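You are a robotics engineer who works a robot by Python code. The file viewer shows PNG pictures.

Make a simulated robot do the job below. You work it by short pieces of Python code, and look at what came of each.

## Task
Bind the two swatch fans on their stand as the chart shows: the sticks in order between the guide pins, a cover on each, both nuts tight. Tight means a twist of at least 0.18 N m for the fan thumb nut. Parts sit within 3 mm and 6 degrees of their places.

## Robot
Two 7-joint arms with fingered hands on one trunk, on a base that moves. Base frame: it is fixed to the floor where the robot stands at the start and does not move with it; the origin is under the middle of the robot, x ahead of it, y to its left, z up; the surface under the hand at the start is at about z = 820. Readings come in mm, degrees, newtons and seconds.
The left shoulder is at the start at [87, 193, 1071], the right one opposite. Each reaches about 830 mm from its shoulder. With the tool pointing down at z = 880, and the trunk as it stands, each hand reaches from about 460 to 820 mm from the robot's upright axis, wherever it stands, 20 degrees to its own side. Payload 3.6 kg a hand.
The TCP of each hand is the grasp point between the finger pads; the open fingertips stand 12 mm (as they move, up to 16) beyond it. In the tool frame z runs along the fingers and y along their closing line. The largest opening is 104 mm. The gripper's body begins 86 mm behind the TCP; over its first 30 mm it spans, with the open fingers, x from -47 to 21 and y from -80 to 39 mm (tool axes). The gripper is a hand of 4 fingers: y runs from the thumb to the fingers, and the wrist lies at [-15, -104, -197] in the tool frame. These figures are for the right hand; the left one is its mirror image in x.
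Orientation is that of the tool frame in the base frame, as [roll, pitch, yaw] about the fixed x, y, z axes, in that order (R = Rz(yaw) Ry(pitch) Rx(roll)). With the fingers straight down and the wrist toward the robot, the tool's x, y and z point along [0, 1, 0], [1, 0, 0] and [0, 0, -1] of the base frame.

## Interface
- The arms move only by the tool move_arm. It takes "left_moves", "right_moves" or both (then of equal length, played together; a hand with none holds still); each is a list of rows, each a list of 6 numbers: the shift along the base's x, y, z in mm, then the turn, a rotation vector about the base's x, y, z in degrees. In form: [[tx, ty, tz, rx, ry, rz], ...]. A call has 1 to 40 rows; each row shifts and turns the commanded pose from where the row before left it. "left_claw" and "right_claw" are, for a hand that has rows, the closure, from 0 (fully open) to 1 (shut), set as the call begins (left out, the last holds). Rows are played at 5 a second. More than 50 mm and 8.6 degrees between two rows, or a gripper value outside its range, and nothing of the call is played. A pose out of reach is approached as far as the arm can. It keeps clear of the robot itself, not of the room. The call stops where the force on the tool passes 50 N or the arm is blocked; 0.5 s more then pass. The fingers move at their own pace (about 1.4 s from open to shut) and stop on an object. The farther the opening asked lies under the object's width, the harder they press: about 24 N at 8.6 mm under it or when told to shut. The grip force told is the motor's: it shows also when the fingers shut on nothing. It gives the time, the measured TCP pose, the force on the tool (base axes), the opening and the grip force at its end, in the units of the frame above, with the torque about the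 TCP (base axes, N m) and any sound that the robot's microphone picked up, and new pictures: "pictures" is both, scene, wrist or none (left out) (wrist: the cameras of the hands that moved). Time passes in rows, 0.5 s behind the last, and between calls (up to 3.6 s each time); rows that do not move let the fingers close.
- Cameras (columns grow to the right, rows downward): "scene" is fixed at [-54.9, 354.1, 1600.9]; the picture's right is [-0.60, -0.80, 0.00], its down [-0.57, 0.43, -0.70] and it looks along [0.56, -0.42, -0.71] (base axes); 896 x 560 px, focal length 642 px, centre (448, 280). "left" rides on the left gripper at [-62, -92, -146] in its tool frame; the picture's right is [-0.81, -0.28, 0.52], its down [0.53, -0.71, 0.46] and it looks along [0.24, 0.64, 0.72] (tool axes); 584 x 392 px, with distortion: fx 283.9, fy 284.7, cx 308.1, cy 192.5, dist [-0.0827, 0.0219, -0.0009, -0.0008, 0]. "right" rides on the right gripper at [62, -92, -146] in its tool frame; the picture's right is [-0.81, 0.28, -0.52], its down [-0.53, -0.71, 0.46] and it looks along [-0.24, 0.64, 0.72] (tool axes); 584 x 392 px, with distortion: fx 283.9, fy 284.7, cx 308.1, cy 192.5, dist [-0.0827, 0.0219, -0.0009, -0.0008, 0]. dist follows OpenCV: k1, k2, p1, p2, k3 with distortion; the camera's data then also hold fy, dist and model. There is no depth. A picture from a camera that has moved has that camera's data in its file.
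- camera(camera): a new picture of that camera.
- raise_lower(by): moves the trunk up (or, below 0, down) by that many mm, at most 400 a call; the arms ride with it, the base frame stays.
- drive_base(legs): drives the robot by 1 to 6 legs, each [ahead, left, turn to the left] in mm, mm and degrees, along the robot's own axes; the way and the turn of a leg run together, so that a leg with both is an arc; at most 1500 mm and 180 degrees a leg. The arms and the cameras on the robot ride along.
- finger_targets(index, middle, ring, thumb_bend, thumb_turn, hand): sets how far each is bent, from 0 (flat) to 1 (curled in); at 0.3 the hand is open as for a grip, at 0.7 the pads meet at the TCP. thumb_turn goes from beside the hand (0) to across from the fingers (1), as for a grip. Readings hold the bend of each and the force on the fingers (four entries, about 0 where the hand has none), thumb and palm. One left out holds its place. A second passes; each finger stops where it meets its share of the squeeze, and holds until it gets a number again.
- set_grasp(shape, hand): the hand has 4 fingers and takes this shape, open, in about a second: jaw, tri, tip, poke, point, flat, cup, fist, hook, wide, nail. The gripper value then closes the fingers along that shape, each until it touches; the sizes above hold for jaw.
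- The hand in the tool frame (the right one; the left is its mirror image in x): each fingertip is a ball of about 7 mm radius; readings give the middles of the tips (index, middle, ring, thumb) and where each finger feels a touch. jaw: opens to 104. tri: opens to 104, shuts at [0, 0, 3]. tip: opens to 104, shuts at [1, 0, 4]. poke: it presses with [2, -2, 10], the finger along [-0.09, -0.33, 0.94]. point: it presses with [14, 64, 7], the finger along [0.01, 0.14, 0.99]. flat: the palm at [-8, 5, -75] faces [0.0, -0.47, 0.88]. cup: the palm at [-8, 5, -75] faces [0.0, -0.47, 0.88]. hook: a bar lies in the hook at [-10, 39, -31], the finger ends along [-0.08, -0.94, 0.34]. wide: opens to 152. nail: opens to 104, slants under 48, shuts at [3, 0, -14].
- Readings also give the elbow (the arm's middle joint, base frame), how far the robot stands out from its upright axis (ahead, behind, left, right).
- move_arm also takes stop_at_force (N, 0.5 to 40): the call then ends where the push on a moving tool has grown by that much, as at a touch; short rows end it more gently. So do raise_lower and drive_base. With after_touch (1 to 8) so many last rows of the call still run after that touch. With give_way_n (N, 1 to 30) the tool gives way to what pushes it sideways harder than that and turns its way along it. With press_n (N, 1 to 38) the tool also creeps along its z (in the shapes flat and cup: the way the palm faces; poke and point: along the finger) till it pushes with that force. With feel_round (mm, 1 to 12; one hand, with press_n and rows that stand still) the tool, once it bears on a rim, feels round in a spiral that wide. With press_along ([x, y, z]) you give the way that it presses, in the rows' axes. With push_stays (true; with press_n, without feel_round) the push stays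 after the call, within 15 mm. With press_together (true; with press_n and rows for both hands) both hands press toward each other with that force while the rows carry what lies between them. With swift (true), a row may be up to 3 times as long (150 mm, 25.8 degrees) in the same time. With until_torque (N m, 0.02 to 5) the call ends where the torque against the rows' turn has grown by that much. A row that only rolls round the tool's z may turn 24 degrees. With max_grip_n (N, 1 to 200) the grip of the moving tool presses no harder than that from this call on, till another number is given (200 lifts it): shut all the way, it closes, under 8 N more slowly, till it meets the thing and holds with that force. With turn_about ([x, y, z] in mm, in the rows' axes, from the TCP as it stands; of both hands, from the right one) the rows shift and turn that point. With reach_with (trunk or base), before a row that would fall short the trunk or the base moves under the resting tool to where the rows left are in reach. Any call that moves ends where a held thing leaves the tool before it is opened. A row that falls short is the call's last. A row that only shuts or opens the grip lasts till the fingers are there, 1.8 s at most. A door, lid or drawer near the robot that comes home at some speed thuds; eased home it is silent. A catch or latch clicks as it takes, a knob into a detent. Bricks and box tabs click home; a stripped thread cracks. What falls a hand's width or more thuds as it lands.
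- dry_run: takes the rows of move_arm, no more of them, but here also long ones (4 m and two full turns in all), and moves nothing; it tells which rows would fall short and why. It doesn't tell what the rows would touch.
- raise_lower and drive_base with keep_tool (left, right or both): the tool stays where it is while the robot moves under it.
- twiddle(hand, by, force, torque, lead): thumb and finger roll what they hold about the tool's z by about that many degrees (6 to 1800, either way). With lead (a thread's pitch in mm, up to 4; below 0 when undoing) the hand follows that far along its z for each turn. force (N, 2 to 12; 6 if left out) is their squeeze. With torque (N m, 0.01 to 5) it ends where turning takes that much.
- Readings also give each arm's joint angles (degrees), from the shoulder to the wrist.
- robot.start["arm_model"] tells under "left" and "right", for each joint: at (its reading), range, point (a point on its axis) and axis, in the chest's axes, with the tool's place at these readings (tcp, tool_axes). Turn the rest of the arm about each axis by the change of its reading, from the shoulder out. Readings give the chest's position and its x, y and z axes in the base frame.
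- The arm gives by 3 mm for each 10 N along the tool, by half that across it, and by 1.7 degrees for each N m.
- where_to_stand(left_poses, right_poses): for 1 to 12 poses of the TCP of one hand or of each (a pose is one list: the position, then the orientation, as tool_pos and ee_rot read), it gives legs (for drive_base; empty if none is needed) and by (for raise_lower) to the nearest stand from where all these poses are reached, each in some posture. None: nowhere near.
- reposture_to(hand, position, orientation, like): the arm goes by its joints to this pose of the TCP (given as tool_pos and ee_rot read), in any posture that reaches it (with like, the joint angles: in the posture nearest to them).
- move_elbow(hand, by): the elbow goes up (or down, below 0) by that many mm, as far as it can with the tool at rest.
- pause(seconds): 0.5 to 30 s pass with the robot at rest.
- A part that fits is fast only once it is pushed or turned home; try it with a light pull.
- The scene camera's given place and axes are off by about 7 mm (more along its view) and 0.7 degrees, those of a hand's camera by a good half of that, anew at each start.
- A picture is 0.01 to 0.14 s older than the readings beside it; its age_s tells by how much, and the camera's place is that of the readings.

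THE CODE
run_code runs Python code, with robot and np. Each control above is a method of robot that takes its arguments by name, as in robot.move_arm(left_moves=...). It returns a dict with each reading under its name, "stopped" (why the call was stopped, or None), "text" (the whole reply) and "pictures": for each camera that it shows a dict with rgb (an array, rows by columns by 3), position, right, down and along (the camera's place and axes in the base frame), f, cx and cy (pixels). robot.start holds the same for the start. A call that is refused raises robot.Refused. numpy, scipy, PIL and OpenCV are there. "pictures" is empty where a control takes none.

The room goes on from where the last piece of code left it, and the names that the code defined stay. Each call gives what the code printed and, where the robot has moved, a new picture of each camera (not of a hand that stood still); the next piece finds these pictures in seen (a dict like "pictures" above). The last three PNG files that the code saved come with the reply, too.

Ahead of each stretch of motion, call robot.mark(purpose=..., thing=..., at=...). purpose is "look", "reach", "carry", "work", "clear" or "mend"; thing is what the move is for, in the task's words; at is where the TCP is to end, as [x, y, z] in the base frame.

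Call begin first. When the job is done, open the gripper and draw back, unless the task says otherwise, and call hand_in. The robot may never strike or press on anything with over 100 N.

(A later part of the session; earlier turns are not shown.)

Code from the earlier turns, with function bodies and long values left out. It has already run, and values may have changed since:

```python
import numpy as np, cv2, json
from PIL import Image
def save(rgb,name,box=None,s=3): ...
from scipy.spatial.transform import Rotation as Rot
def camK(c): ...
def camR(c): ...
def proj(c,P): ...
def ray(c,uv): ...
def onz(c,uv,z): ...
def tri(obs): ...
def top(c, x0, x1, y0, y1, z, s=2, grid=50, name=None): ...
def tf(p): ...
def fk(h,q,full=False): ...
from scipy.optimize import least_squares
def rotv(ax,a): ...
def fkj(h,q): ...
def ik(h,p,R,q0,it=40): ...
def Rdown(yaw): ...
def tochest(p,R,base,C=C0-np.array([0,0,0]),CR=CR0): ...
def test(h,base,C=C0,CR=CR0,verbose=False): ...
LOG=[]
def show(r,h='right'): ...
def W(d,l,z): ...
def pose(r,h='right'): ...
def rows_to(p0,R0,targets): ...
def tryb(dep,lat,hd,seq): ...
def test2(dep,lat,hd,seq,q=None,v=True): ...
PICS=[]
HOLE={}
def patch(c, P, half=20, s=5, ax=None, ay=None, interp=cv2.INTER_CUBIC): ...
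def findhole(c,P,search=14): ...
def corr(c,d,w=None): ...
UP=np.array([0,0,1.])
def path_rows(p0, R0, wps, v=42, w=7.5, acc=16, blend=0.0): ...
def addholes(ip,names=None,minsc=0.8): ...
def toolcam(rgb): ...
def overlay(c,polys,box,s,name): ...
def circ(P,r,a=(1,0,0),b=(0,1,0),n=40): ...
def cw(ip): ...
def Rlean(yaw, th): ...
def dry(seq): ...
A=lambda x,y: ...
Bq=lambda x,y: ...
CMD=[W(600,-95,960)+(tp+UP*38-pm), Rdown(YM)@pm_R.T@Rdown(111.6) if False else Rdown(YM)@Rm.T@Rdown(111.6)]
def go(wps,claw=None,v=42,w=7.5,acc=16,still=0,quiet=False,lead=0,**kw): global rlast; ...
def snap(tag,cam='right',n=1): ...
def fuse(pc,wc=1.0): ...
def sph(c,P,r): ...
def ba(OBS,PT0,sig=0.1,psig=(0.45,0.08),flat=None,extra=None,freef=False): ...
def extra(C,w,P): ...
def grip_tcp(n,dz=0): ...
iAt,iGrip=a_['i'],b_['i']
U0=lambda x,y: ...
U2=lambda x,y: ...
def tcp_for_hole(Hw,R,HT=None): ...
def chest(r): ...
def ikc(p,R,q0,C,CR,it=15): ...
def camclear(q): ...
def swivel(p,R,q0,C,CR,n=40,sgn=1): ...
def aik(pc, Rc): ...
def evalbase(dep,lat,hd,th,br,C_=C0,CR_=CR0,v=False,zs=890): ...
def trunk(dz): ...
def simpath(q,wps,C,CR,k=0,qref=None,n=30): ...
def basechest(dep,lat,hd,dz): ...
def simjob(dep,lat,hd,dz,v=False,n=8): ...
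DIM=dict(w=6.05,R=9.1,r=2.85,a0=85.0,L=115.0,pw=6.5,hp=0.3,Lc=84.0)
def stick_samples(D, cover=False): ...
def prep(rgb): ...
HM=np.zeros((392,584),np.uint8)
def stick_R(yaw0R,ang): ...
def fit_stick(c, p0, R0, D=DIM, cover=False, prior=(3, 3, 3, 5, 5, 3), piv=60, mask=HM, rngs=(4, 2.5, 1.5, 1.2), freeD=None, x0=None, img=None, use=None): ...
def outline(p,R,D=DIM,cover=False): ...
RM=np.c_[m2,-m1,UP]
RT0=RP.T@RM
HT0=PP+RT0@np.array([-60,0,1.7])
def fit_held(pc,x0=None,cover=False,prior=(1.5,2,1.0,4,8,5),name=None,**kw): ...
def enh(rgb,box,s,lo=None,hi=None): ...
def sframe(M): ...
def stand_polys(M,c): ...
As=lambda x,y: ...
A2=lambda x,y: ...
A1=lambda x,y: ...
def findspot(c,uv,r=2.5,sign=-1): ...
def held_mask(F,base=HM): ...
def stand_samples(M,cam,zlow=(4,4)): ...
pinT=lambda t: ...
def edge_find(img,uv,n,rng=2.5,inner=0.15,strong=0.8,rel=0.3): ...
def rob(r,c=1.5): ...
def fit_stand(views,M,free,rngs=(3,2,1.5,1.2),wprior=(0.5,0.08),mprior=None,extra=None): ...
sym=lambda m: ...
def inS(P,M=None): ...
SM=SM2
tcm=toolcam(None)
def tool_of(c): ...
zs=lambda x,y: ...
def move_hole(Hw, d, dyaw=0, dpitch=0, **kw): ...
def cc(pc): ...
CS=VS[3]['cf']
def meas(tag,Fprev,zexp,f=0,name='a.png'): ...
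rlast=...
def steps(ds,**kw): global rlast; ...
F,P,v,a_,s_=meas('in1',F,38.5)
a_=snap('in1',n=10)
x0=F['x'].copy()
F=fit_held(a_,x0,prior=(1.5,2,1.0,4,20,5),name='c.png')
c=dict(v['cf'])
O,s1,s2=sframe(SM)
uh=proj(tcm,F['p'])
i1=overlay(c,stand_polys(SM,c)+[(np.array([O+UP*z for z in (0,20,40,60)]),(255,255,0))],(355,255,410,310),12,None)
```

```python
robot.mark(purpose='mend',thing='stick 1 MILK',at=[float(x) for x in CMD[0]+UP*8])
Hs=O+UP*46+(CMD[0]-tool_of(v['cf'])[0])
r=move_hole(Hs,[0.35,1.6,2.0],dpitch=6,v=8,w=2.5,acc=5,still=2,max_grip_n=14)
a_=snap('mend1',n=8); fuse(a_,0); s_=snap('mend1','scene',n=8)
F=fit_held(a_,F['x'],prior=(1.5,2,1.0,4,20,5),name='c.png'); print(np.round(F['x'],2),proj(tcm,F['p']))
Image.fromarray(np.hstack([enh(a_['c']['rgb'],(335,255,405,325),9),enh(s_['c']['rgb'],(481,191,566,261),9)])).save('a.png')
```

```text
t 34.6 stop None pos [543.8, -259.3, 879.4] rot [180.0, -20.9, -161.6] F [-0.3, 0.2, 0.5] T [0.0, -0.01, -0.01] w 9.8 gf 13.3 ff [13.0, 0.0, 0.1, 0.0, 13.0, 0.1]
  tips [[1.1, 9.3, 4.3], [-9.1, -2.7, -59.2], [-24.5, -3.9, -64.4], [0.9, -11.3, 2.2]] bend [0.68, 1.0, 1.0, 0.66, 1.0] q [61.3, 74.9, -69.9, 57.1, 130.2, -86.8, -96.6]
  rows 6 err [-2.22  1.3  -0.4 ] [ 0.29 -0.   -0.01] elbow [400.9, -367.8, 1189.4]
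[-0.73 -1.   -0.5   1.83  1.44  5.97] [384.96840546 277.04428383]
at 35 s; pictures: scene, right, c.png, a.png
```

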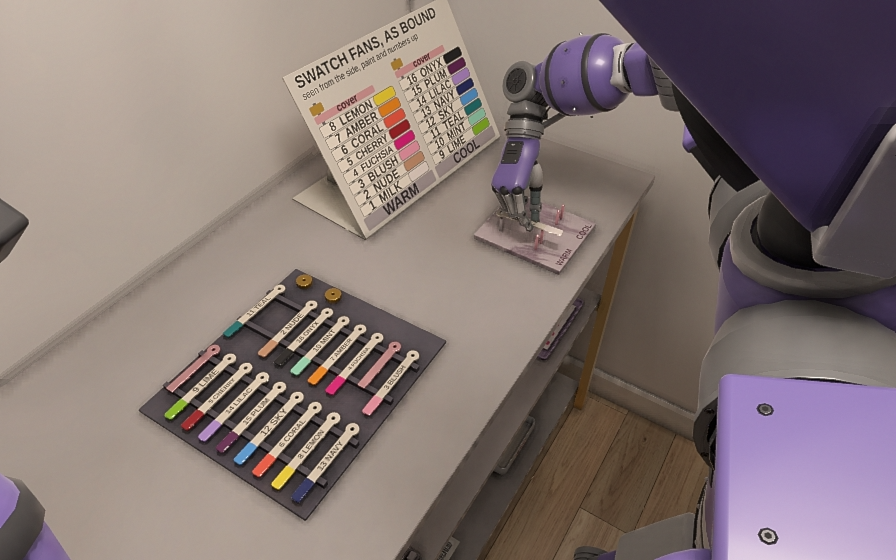

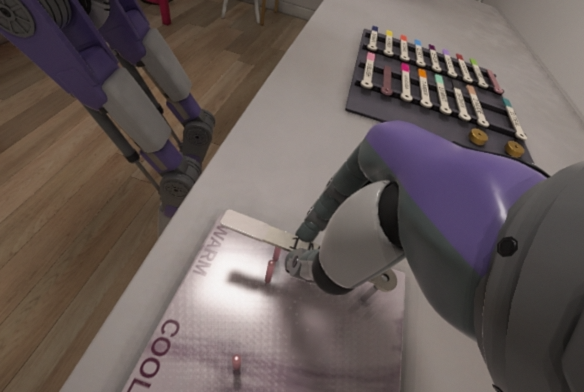

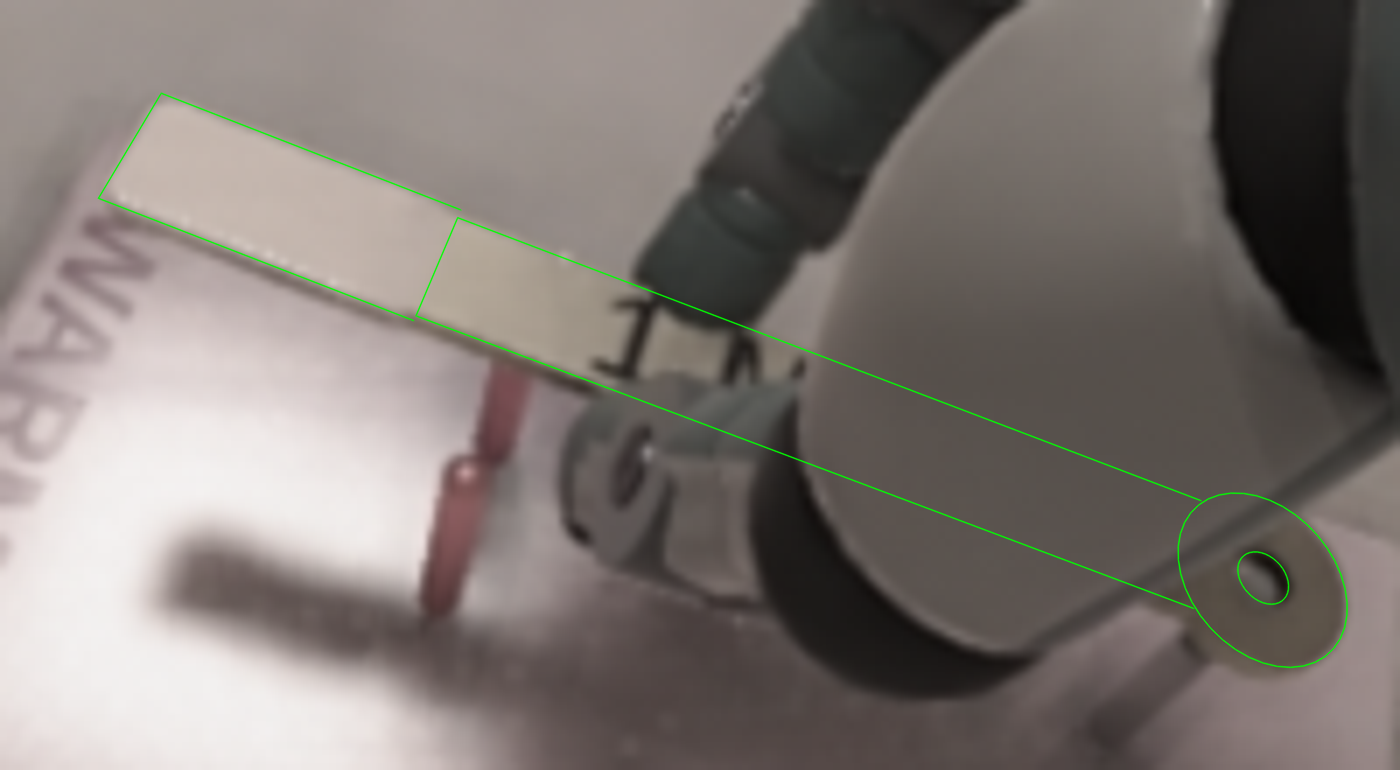

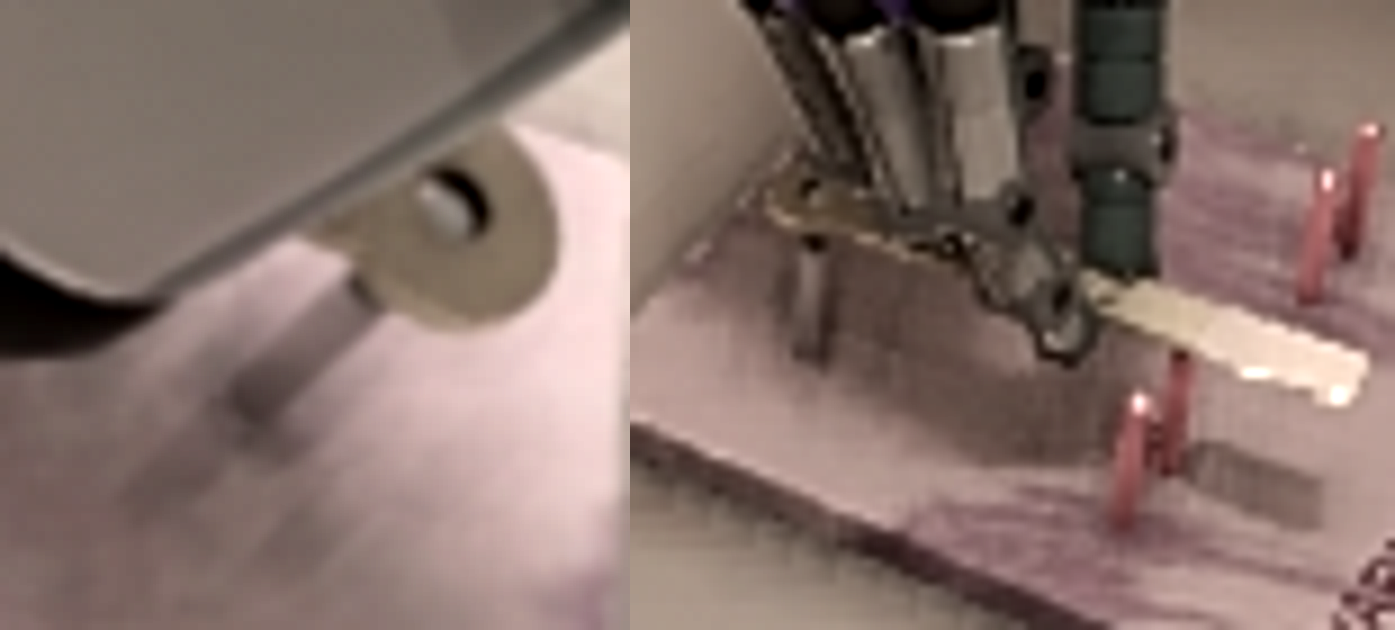

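```python
def meas(tag,Fprev,zexp,f=0,name='a.png',dx=None):
    a=snap(tag,n=5); fuse(a,0); s=snap(tag,'scene',n=6)
    F=fit_held(a,Fprev['x']+(0 if dx is None else np.array(dx)),cover=Fprev['cover'],prior=(1.5,2,1.0,4,20,8),rngs=(4,2.5,1.5,1.2)); m=held_mask(F); uh=proj(tcm,F['p'])
    cv2.fillPoly(m,[np.array([(340,304),(368,283),(378,290),(346,313)],np.int32)],0); cv2.circle(m,(int(uh[0]-1),int(uh[1]+1)),15,1,-1)
    v=dict(c=cc(a),mask=m,use=lambda t:t in ('far','post%d'%f,'tip%d'%f,'shank%d'%f) or pinT(t))
    _,rep,_=fit_stand([v],SM,[],rngs=(3,2,1.5,1.2))
    O,s1,s2=sframe(SM); O=O-f*SM['sp']*s2
    uvS=findspot(s['c'],proj(CS,O+UP*zexp),1.6); P,e=tri([(CS,uvS),(v['cf'],uh)])
    pT,RT=tool_of(v['cf']); Rw=RT@F['R']; ang=np.degrees([np.arcsin(-Rw[:,0]@s2),np.arcsin(Rw[2,0]),np.arcsin(Rw[2,1])])
    print(tag,'hole',inS(P)+[0,f*SM['sp'],0],e,'mono',inS(pT+RT@F['p'])+[0,f*SM['sp'],0],'yaw,end up,roll',np.round(ang,1),'x',np.round(F['x'],1),'uh',np.round(uh,2),'uvS',np.round(uvS,2),'w',np.round(v['w'],2),rep)
    u0=np.round(proj(CS,O+UP*35)).astype(int); ax=[(np.array([O+UP*z for z in (0,10)]),(255,255,0)),(np.array([O+UP*z for z in (58,70)]),(255,255,0))]
    ce=dict(v['cf']); ce['rgb']=np.clip((a['c']['rgb']-30.)*1.9,0,255).astype(np.uint8); cs=dict(CS); cs['rgb']=np.clip((s['c']['rgb']-30.)*1.7,0,255).astype(np.uint8)
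    Image.fromarray(np.hstack([overlay(ce,ax+[(ce['position']+200*ray(ce,uh)[0],(255,0,0))],(340,255,410,325),9,None),overlay(cs,ax+[(CS['position']+1000*ray(CS,uvS)[0],(255,0,0))],(u0[0]-20,u0[1]-25,u0[0]+65,u0[1]+45),9,None)])).save(name)
    return F,P,v,a,s
F,P,v,a_,s_=meas('mend1',F,44.5)
Image.fromarray(enh(a_['c']['rgb'],(355,255,410,310),14)).save('b.png')
```

```text
mend1 hole [ 0.62  0.86 44.51] [array([0.34, 0.25]), array([1.12, 0.02])] mono [-0.36  0.37 44.98] yaw,end up,roll [-0.7  4.6  5.9] x [-0.8 -0.9 -0.4  1.9  1.3  6.1] uh [385.   277.05] uvS [500.45 211.19] w [ 0.24 -0.36  0.61 -0.03 -0.06 -0.07] [{'cap01': (10, -0.07), 'cap10': (6, 0.26), 'far': (36, 0.0), 'pin00': (8, -0.04), 'pin01': (20, -0.03), 'pin10': (10, 0.54), 'shank0': (20, 0.09)}]
at 35 s; pictures: a.png, b.png
```

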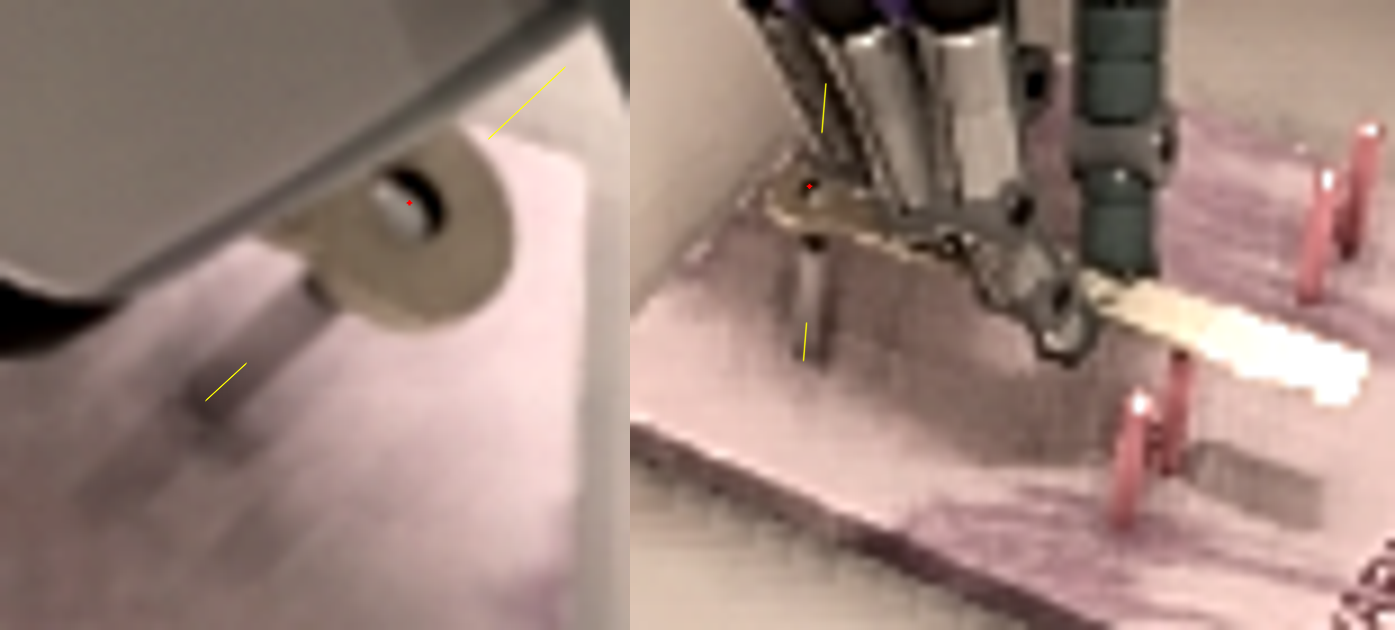

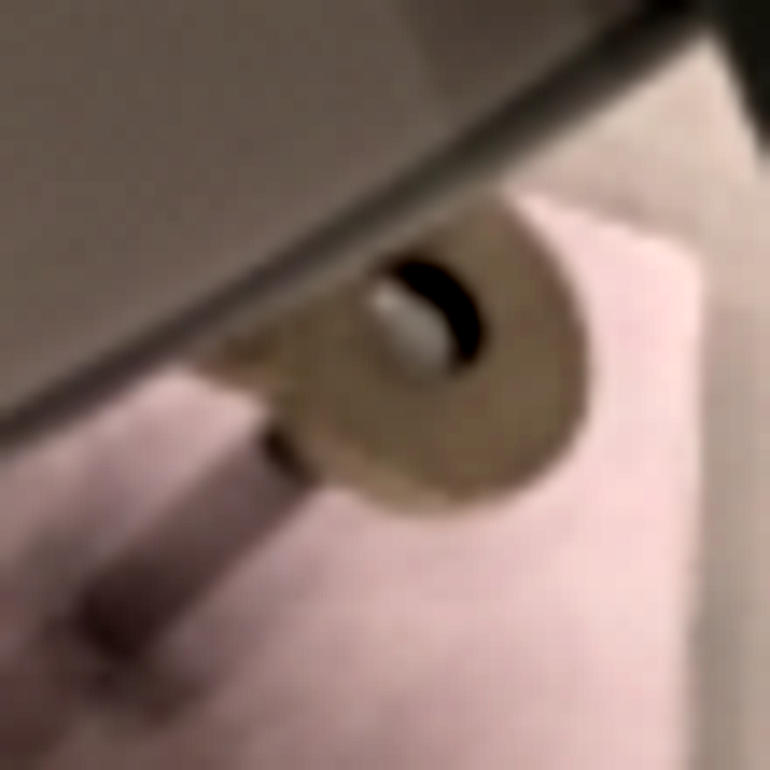

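```python
robot.mark(purpose='carry',thing='stick 1 MILK',at=[float(x) for x in CMD[0]-UP*38])
steps([[0.15,-0.4,-0.7],[0,0,-1.3],[0,0,-1.5],[0,0,-1.5],[0,0,-2]])
F,P,v,a_,s_=meas('in2',F,37.5)
```

```text
t 36.1 None F [-0.4, 0.0, -0.7] err [-0.9  0.5  0. ] w 9.8 [13.1, 0.0, 0.1, 0.1, 13.0, 0.0]
in2 hole [-1.23 -0.57 37.15] [array([-0.78, -0.56]), array([-2.54, -0.09])] mono [ 0.18 -0.6  38.17] yaw,end up,roll [-0.3  4.7  5.3] x [-0.9 -1.  -0.5  2.   1.1  5.4] uh [384.93 277.  ] uvS [502.62 215.21] w [-0.39 -0.62  0.62 -0.01 -0.09  0.27] [{'cap01': (11, -0.18), 'cap10': (3, 1.08), 'cap11': (1, -0.14), 'far': (36, 0.18), 'pin00': (1, 0.2), 'pin01': (19, 0.15), 'pin10': (17, -0.17), 'shank0': (20, 0.2)}]
at 36 s; pictures: scene, right, a.png
```

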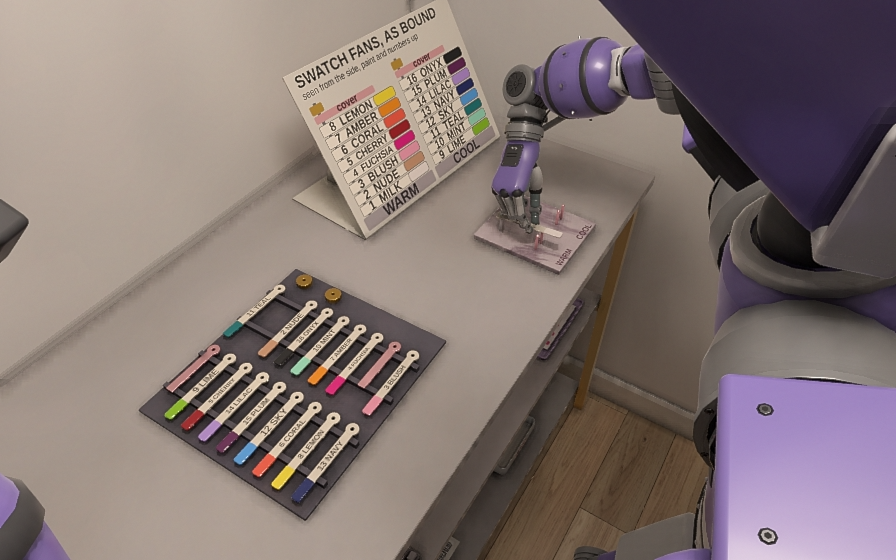

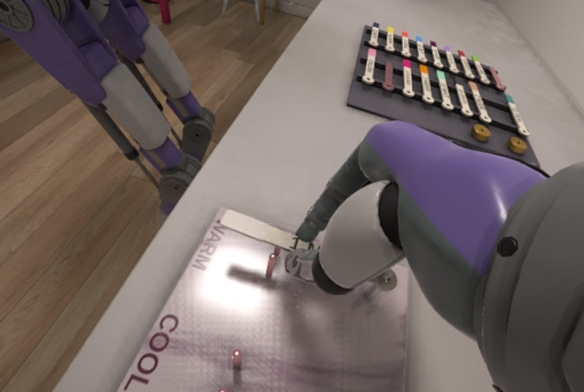

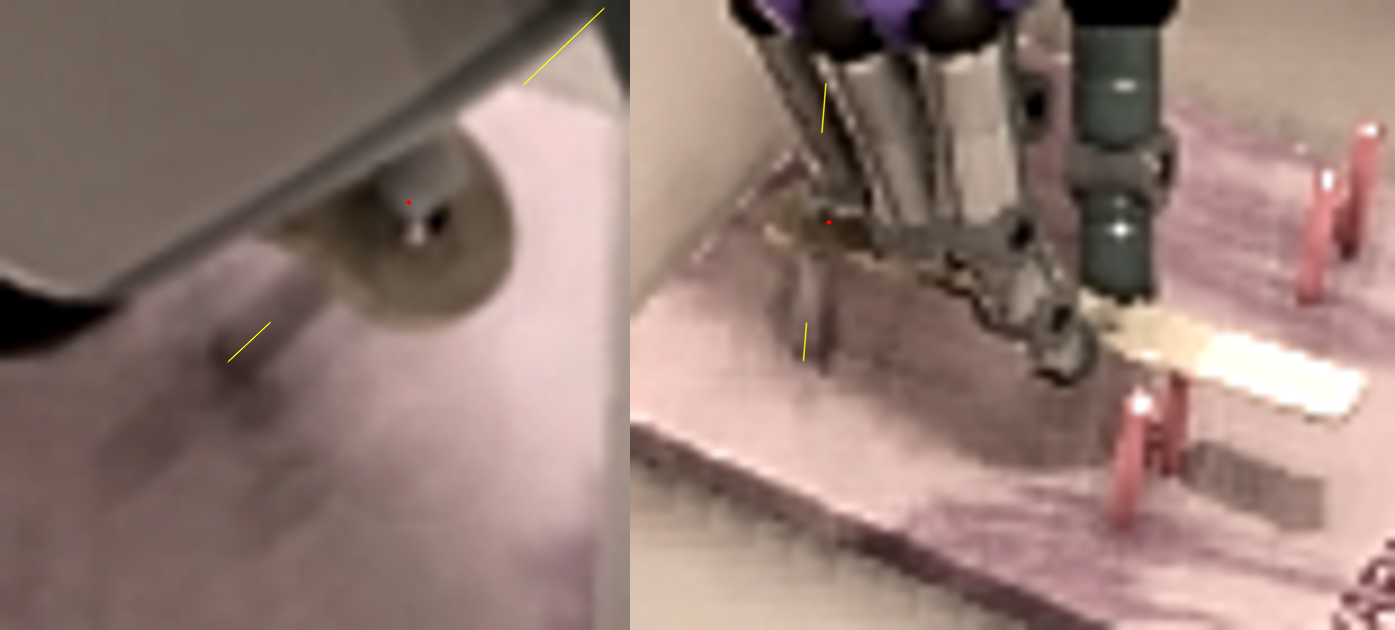

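```python
def cam_in_tool(c,pT,RT):
    c2=dict(c); c2['position']=RT.T@(c['position']-pT); c2['right'],c2['down'],c2['along']=camR(c)@RT; return c2
SS={False:stick_samples(DIM,False),True:stick_samples(DIM,True)}
def fit_stick2(views,x0,cover=False,prior=(1.5,2,2.0,4,20,8),rngs=(3,2,1.5,1.2),pts=()):
    x=np.array(x0,float); pv=np.array([60,0,-1.5]); P,N,T=SS[cover]
    def world(x,P): return HT0+RT0@(pv+x[:3])+(P-pv)@stick_R(RT0,x[3:6]).T
    for vw in views:
        if 'img' not in vw: vw['img']=prep(vw['c']['rgb'])
    for rng in rngs:
        M=[]
        for vw in views:
            c=vw['c']; uv=proj(c,world(x,P)); tg=proj(c,world(x,P+0.2*np.cross([0,0,1],N)))-uv; n=np.c_[tg[:,1],-tg[:,0]]; n/=np.linalg.norm(n,axis=1)[:,None]
            n*=np.sign(((proj(c,world(x,P+0.2*N))-uv)*n).sum(1))[:,None]; ok=vw['sel'](P,T)
            if vw.get('mask') is not None: ui=np.round(uv).astype(int); ok&=vw['mask'][ui[:,1],ui[:,0]]==0
            off=np.full(len(P),np.nan); st=np.zeros(len(P))
            for sel,rr in ((ok&(T!='hole'),rng),(ok&(T=='hole'),min(rng,2.0))):
                if sel.any(): off[sel],st[sel]=edge_find(vw['img'],uv[sel],n[sel],rr,**vw.get('ef',{}))
            ok&=~np.isnan(off); wt=np.clip(st/15,0.3,1)*vw['wt'](P,T)/0.25
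            M.append((c,ok,(uv+n*np.nan_to_num(off)[:,None])[ok],n[ok],wt[ok]))
        def f(x,raw=False):
            E=[((proj(c,world(x,P[ok]))-tgt)*n).sum(1) for c,ok,tgt,n,wt in M]
            if raw: return E
            return np.concatenate([rob(e*m[4]) for e,m in zip(E,M)]+[x/np.array(prior)]+[(proj(c,world(x,np.array([q]))[0])-u)/sg for c,q,u,sg in pts])
        x=least_squares(f,x).x
    rep=[{str(t):(int((T[m[1]]==t).sum()),round(float(np.median(e[T[m[1]]==t])),2)) for t in np.unique(T[m[1]])} for e,m in zip(f(x,True),M)]
    return dict(x=x,p=world(x,np.zeros((1,3)))[0],R=stick_R(RT0,x[3:6]),cover=cover,res=rep)
longE=lambda T:np.char.startswith(T,'side')|np.char.startswith(T,'paint')
def stereo(a,s,v,x0,cover=False,spot=None,hole=True):
    pT,RT=tool_of(v['cf']); cs=dict(CS); cs['rgb']=s['c']['rgb']; cs=cam_in_tool(cs,pT,RT)
    V=[dict(c=toolcam(a['c']['rgb']),mask=HM,sel=lambda P,T:(T!='hole')|hole,wt=lambda P,T:np.where(longE(T),np.where(P[:,1]>0,0.2,0.5),1.)),
       dict(c=cs,sel=lambda P,T:(P[:,0]>70)&(T!='start'),wt=lambda P,T:np.where(longE(T),0.35,0.7),ef=dict(strong=3,inner=0,rel=.45))]
    F=fit_stick2(V,x0,cover,pts=[] if spot is None else [(cs,[0,0,0],spot,0.08)]); F['Hw']=pT+RT@F['p']; F['Rw']=RT@F['R']; F['cs']=cs; F['cr']=V[0]['c']
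    O,s1,s2=sframe(SM); Rw=F['Rw']; F['ang']=np.degrees([np.arcsin(-Rw[:,0]@s2),np.arcsin(Rw[2,0]),np.arcsin(Rw[2,1])]); return F
def draw2(F,name='a.png'):
    u=np.round(proj(F['cs'],F['p'])).astype(int); ol=outline(F['p'],F['R'],DIM,F['cover'])
    Image.fromarray(np.vstack([overlay(F['cr'],ol,(210,198,410,308),6.3,None),overlay(F['cs'],ol,(u[0]-15,u[1]-14,u[0]+75,u[1]+34),14,None)])).save(name)
G=stereo(a_,s_,v,F['x']+np.array([0,-1.5,-2,-1.2,1.9,0]),hole=False); print(np.round(G['x'],2),inS(G['Hw']),np.round(G['ang'],2),'at pins',inS(G['Hw']+76.6*G['Rw'][:,0]),G['res']); draw2(G)
```

```text
[-0.38 -1.47 -1.34  1.24  2.55  4.85] [-0.29 -0.97 38.88] [-1.04  3.26  4.85] at pins [-76.76   0.42  43.24] [{'end': (11, 0.03), 'paint+1': (24, 0.04), 'paint-1': (24, 0.1), 'ring': (26, 0.01), 'side+1': (17, 0.14), 'side-1': (15, -0.24), 'start': (10, -0.03)}, {'end': (11, -0.17), 'paint+1': (24, -0.18), 'paint-1': (24, 0.07), 'side+1': (12, -0.1), 'side-1': (10, -0.95)}]
at 36 s; pictures: a.png
```

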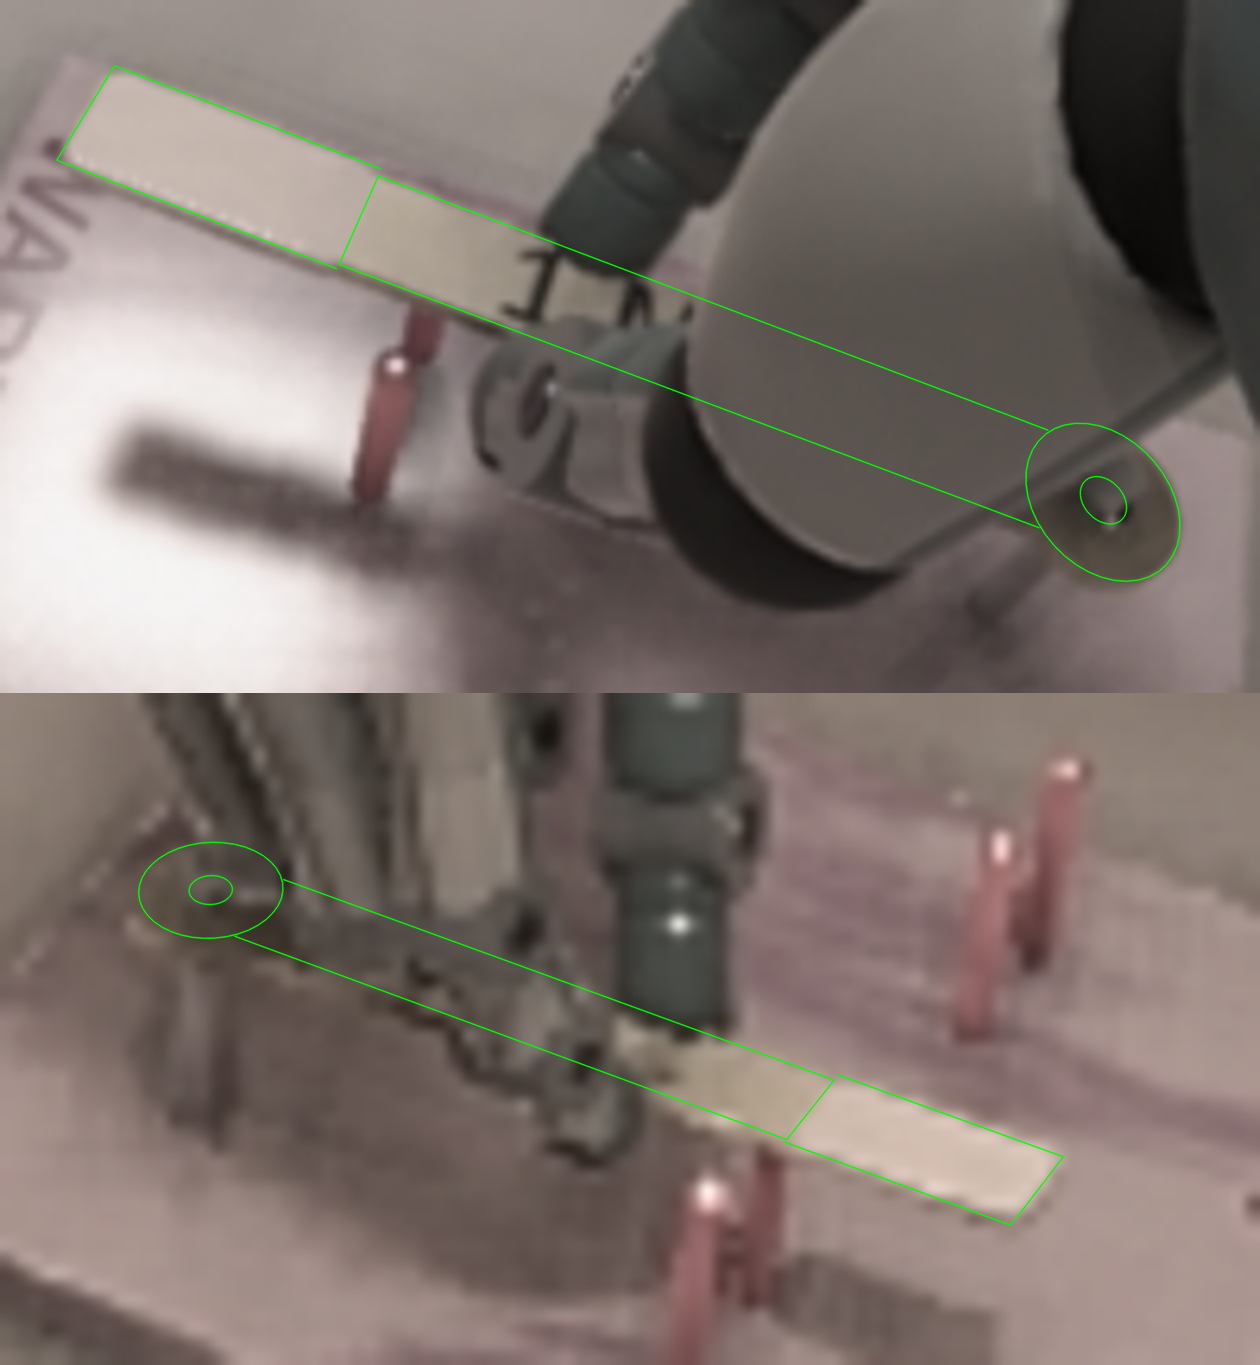

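```python
steps([[0,0.2,-3],[0,0,-4.5],[0,0,-5],[0,0,-5],[0,0,-5],[0,0,-4],[0,0,-2.5],[0,0,-1.5],[0,0,-1]],stop_at_force=3)
a_=snap('down1',n=4); fuse(a_,0); s_=snap('down1','scene',n=4)
Image.fromarray(np.vstack([enh(a_['c']['rgb'],(200,190,420,320),6),enh(s_['c']['rgb'],(475,200,585,260),12)])).save('a.png')
```

```text
t 38.4 stopped in row 9 (right hand): the force on the tool changed by as much as was asked; the commanded pose now lies on the row's line, as far along as the tool got F [0.3, -0.7, -0.5] err [-0.9  0.1  2.5] w 10.4 [13.2, 0.0, 0.0, 0.0, 13.7, 0.1]
at 38 s; pictures: scene, right, a.png
```

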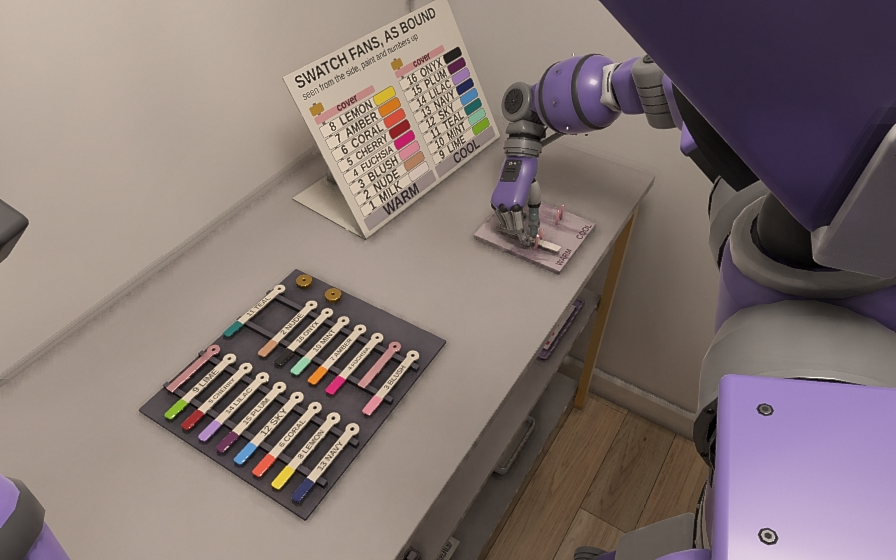

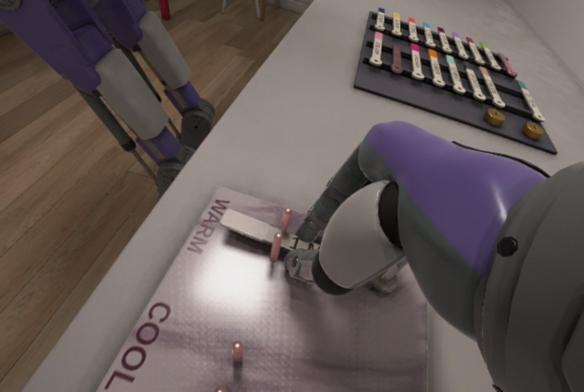

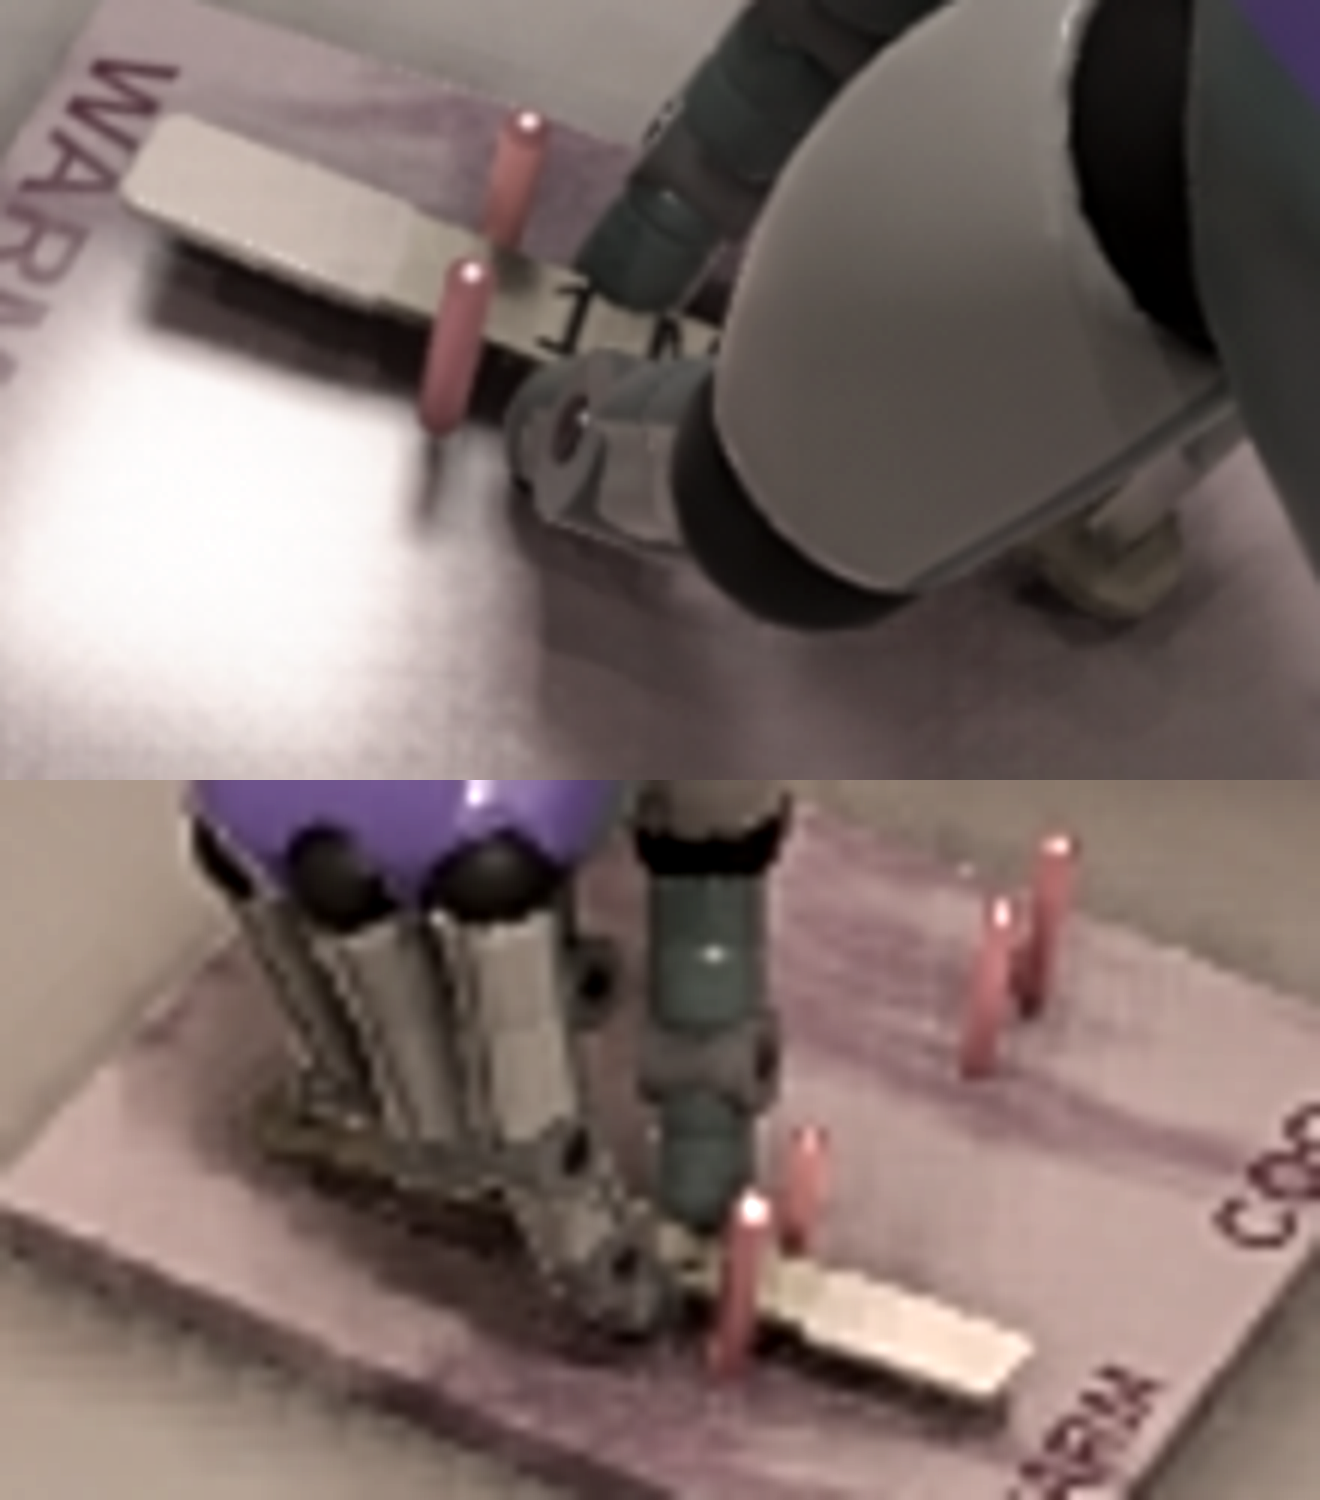

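```python
CMD[0]=CMD[0]+UP*2.0; ZTOUCH=CMD[0][2]; print(ZTOUCH,a_['pf'])
robot.mark(purpose='clear',thing='stick 1 MILK',at=[float(x) for x in CMD[0]+UP*50])
r=go([(CMD[0]+UP*50,CMD[1])],claw=0.835,lead=1,v=22,acc=9)
a_=snap('rel1',n=4); fuse(a_,0); s_=snap('rel1','scene',n=4)
Image.fromarray(np.vstack([enh(a_['c']['rgb'],(200,190,420,320),6),enh(s_['c']['rgb'],(475,200,585,260),12)])).save('a.png')
```

```text
843.2984525354715 [ 544.88192566 -261.77086538  844.34483375]
t 40.5 stop None pos [544.8, -260.2, 893.8] rot [-179.9, -20.8, -161.6] F [0.5, 0.4, 0.5] T [0.03, 0.0, -0.03] w 17.1 gf 0.0 ff [0.0, 0.1, 0.1, 0.0, 0.0, 0.0]
  tips [[1.0, 15.9, 4.3], [-8.0, -4.4, -47.7], [-24.7, -7.6, -55.9], [0.1, -15.2, 2.6]] bend [0.63, 0.94, 0.95, 0.64, 1.0] q [60.7, 76.5, -67.3, 59.4, 129.4, -87.7, -94.8]
  rows 6 err [-1.43  0.53  0.5 ] [ 0.23 -0.13  0.02] elbow [396.8, -374.1, 1196.0]
at 41 s; pictures: scene, right, a.png
```

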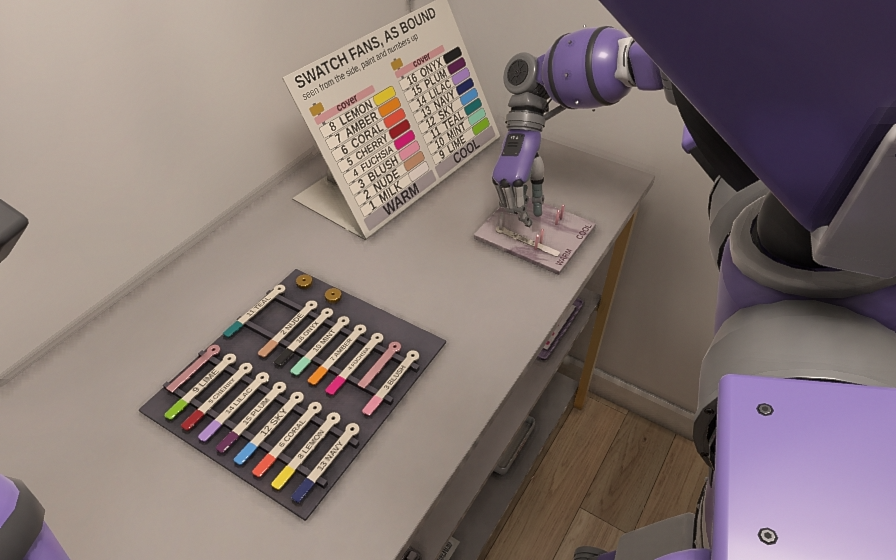

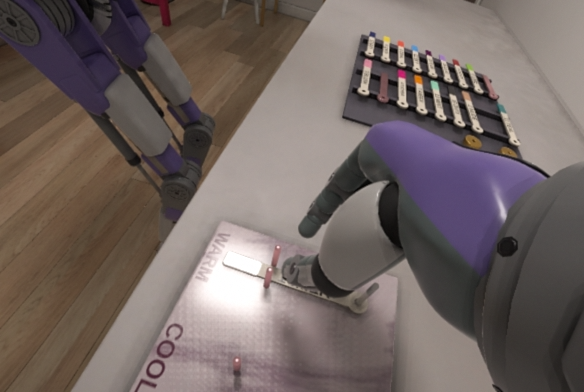

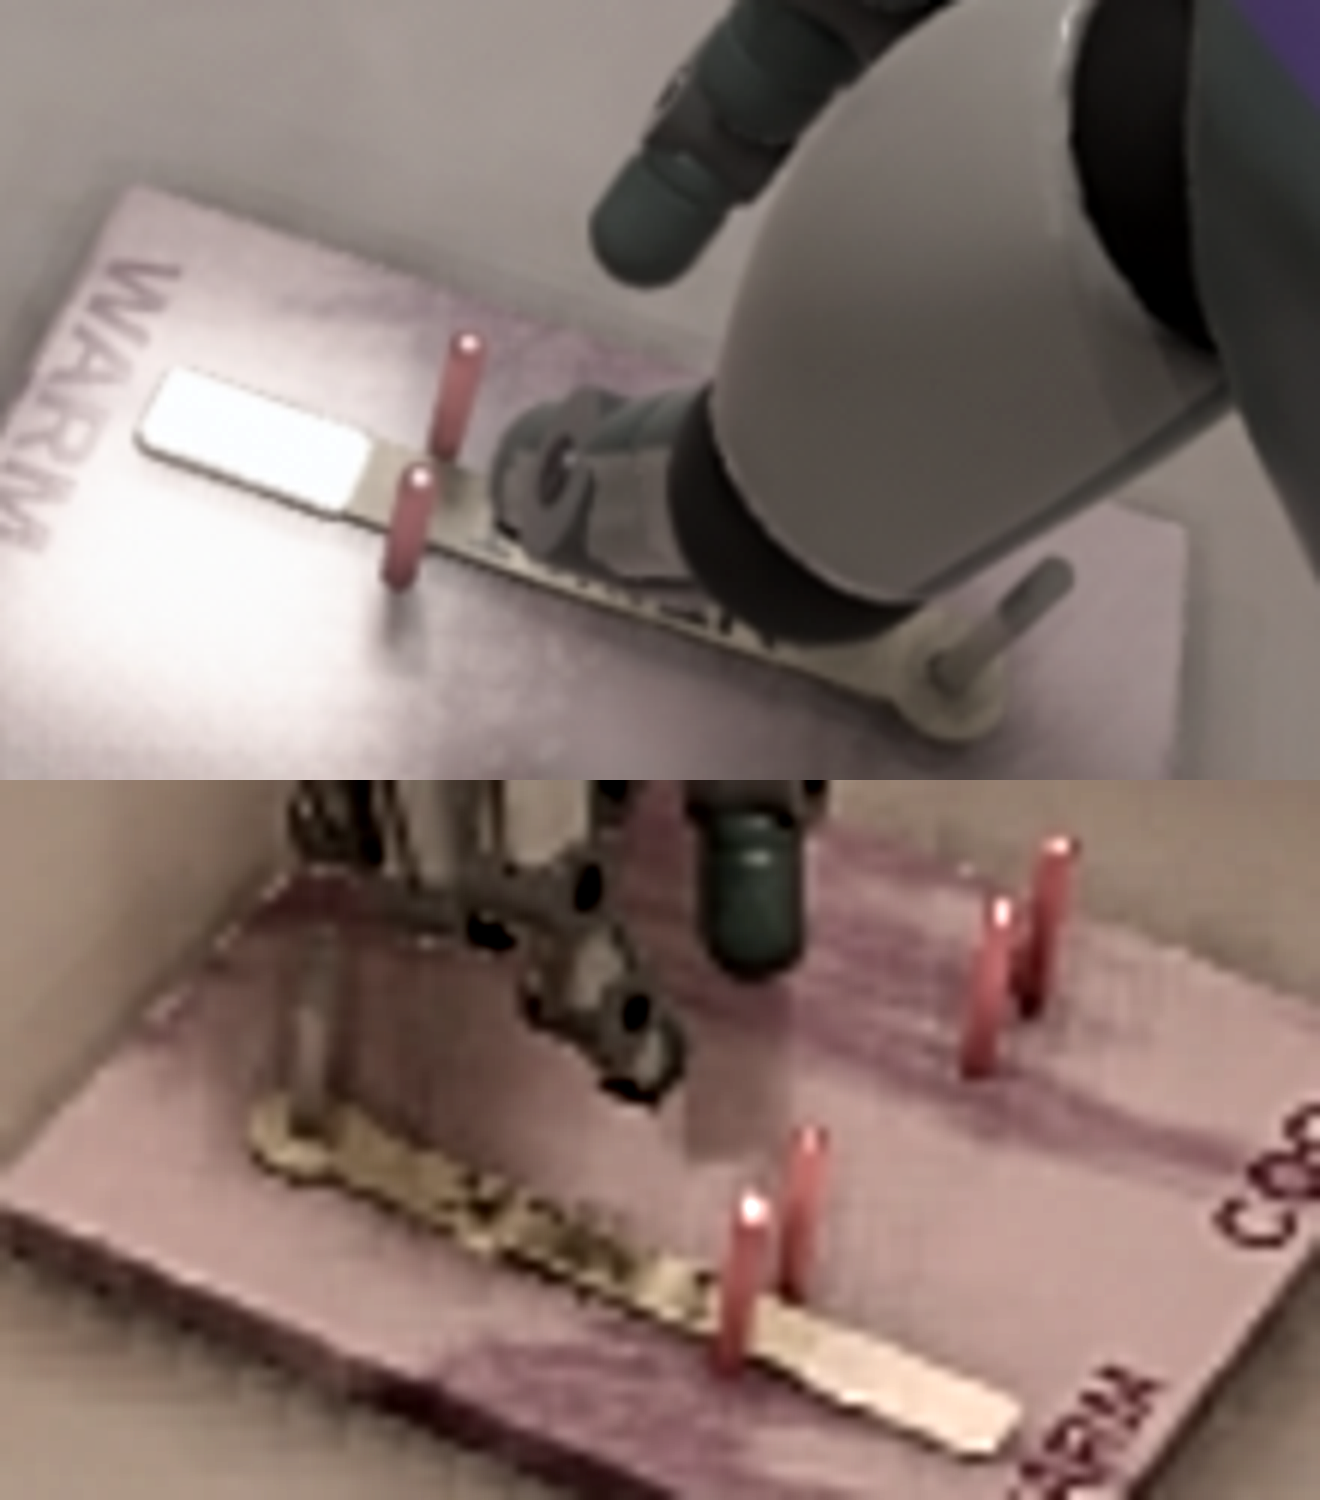

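```python
tcm=toolcam(None)
Fa=fit_held(PICS[iAt],prior=(1.5,3,3,4,.05,.05)); print('at1',np.round(Fa['x'],2))
XN=np.array([-0.4,-0.8,-1.3,2.0,0,2.5])
def inhand(x):
    pv=np.array([60,0,-1.5]); R=stick_R(RT0,x[3:6]); return HT0+RT0@(pv+x[:3])-R@pv,R
def tool_for(H,Rw,x=None):
    p,R=inhand(XN if x is None else x); Rt=Rw@R.T; return np.array(H)-Rt@p,Rt
STK={n:[HOLE[n].copy(),RM.copy()] for n in HOLE}; LEFT=set(HOLE)-{'1'}; MOVED={'11','2'}
OFFM=np.array([-0.5,0.,0.3]); OFFS=np.array([-1.5,-0.6,0.7])
NAME={'1':'stick 1 MILK','2':'stick 2 NUDE','3':'stick 3 BLUSH','4':'stick 4 FUCHSIA','5':'stick 5 CHERRY','6':'stick 6 CORAL','7':'stick 7 AMBER','8':'stick 8 LEMON','9':'stick 9 LIME','10':'stick 10 MINT','11':'stick 11 TEAL','12':'stick 12 SKY','13':'stick 13 NAVY','14':'stick 14 LILAC','15':'stick 15 PLUM','16':'stick 16 ONYX','cR':'cover','cL':'cover'}
fl=lambda p:[float(round(x,1)) for x in p]
def slerp(Ra,Rb,t): return Rot.from_rotvec(Rot.from_matrix(Rb@Ra.T).as_rotvec()*t).as_matrix()@Ra
def mat_pose(pc,skip=()):
    c=cc(pc); ob=[]
    for n in LEFT-MOVED-set(skip):
        u=proj(c,HOLE[n])
        if not(14<u[0]<570 and 14<u[1]<378) or HM[max(0,int(u[1])-10):int(u[1])+10,max(0,int(u[0])-10):int(u[0])+10].any(): continue
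        uv,sc=findhole(c,HOLE[n],4)
        if sc>0.7: ob.append((n,uv))
    if not ob: return c,np.zeros(6),[]
    Pn=np.array([HOLE[n] for n,_ in ob]); U=np.array([u for _,u in ob])
    s=least_squares(lambda w:np.r_[rob(((proj(corr(c,np.zeros(6),w),Pn)-U)/0.15).ravel()),w/np.r_[[0.6]*3,[0.1]*3]],np.zeros(6))
    c=corr(c,np.zeros(6),s.x); return c,s.x,[(n,np.round(e,1).tolist()) for (n,_),e in zip(ob,proj(c,Pn)-U) if np.abs(e).max()>0.4] or len(ob)
def look_mat(n,name='a.png'):
    global OFFM
    a=snap('pre'+n,n=3); fuse(a,0); c,w,rep=mat_pose(a,skip=(n,))
    H,Rw=STK[n]; F=fit_stick(c,H,Rw,cover=n[0]=='c',prior=(1.5,3,.02,3,.02,.02),rngs=(6,3,1.5,1.2))
    STK[n]=[F['p'],F['R']]; pT,RT=tool_of(c); OFFM=pT-CMD[0]
    print('look',n,'w',np.round(w,2),rep,'stick',np.round(F['x'],2),'rms',round(F['rms'],2),'off',np.round(OFFM,2))
    overlay(c,outline(F['p'],F['R'],DIM,F['cover']),(195,175,425,325),4,name); return F,RT
def approach(n,h=13,zc=905):
    p,R=tool_for(*STK[n]); p=p-OFFM
    robot.mark(purpose='reach',thing=NAME[n],at=fl(p))
    p0,R0=CMD; ts=0.5; mid=p0+(p-p0)*ts; mid[2]=zc+5
    pre=p0+(p-p0)*0.9; pre[2]=p[2]+h+24
    wps=[(mid,slerp(R0,R,ts)),(pre,slerp(R0,R,0.93)),(p+UP*h,R)]
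    return go(wps,claw=0.835,quiet=True)
def status(r): print('t',r['t'],r['stopped'],'q',r['right_joint angles'],'F',r['right_ft_force'],'w',r['right_width'],r['right_finger forces'],'err',np.round(pose(r)[0]-CMD[0],1))
r=approach('2'); status(r)
F,RT=look_mat('2')
```

```text
at1 [-0.46 -2.89 -1.06 -0.35 -0.01 -0.  ]
t 44.0 None q [69.7, 38.5, -71.9, 81.8, 28.1, -49.1, 76.9] F [-0.1, -0.6, -0.6] w 17.2 [0.0, 0.1, 0.0, 0.1, 0.0, 0.0] err [-1.3 -0.3  1.8]
look 2 w [ 0.12 -0.2  -1.08  0.    0.04 -0.07] 7 stick [ 0.07  1.21  0.01  0.78  0.01 -0.  ] rms 0.22 off [-0.98 -0.95  0.43]
at 44 s; pictures: scene, right, a.png
```

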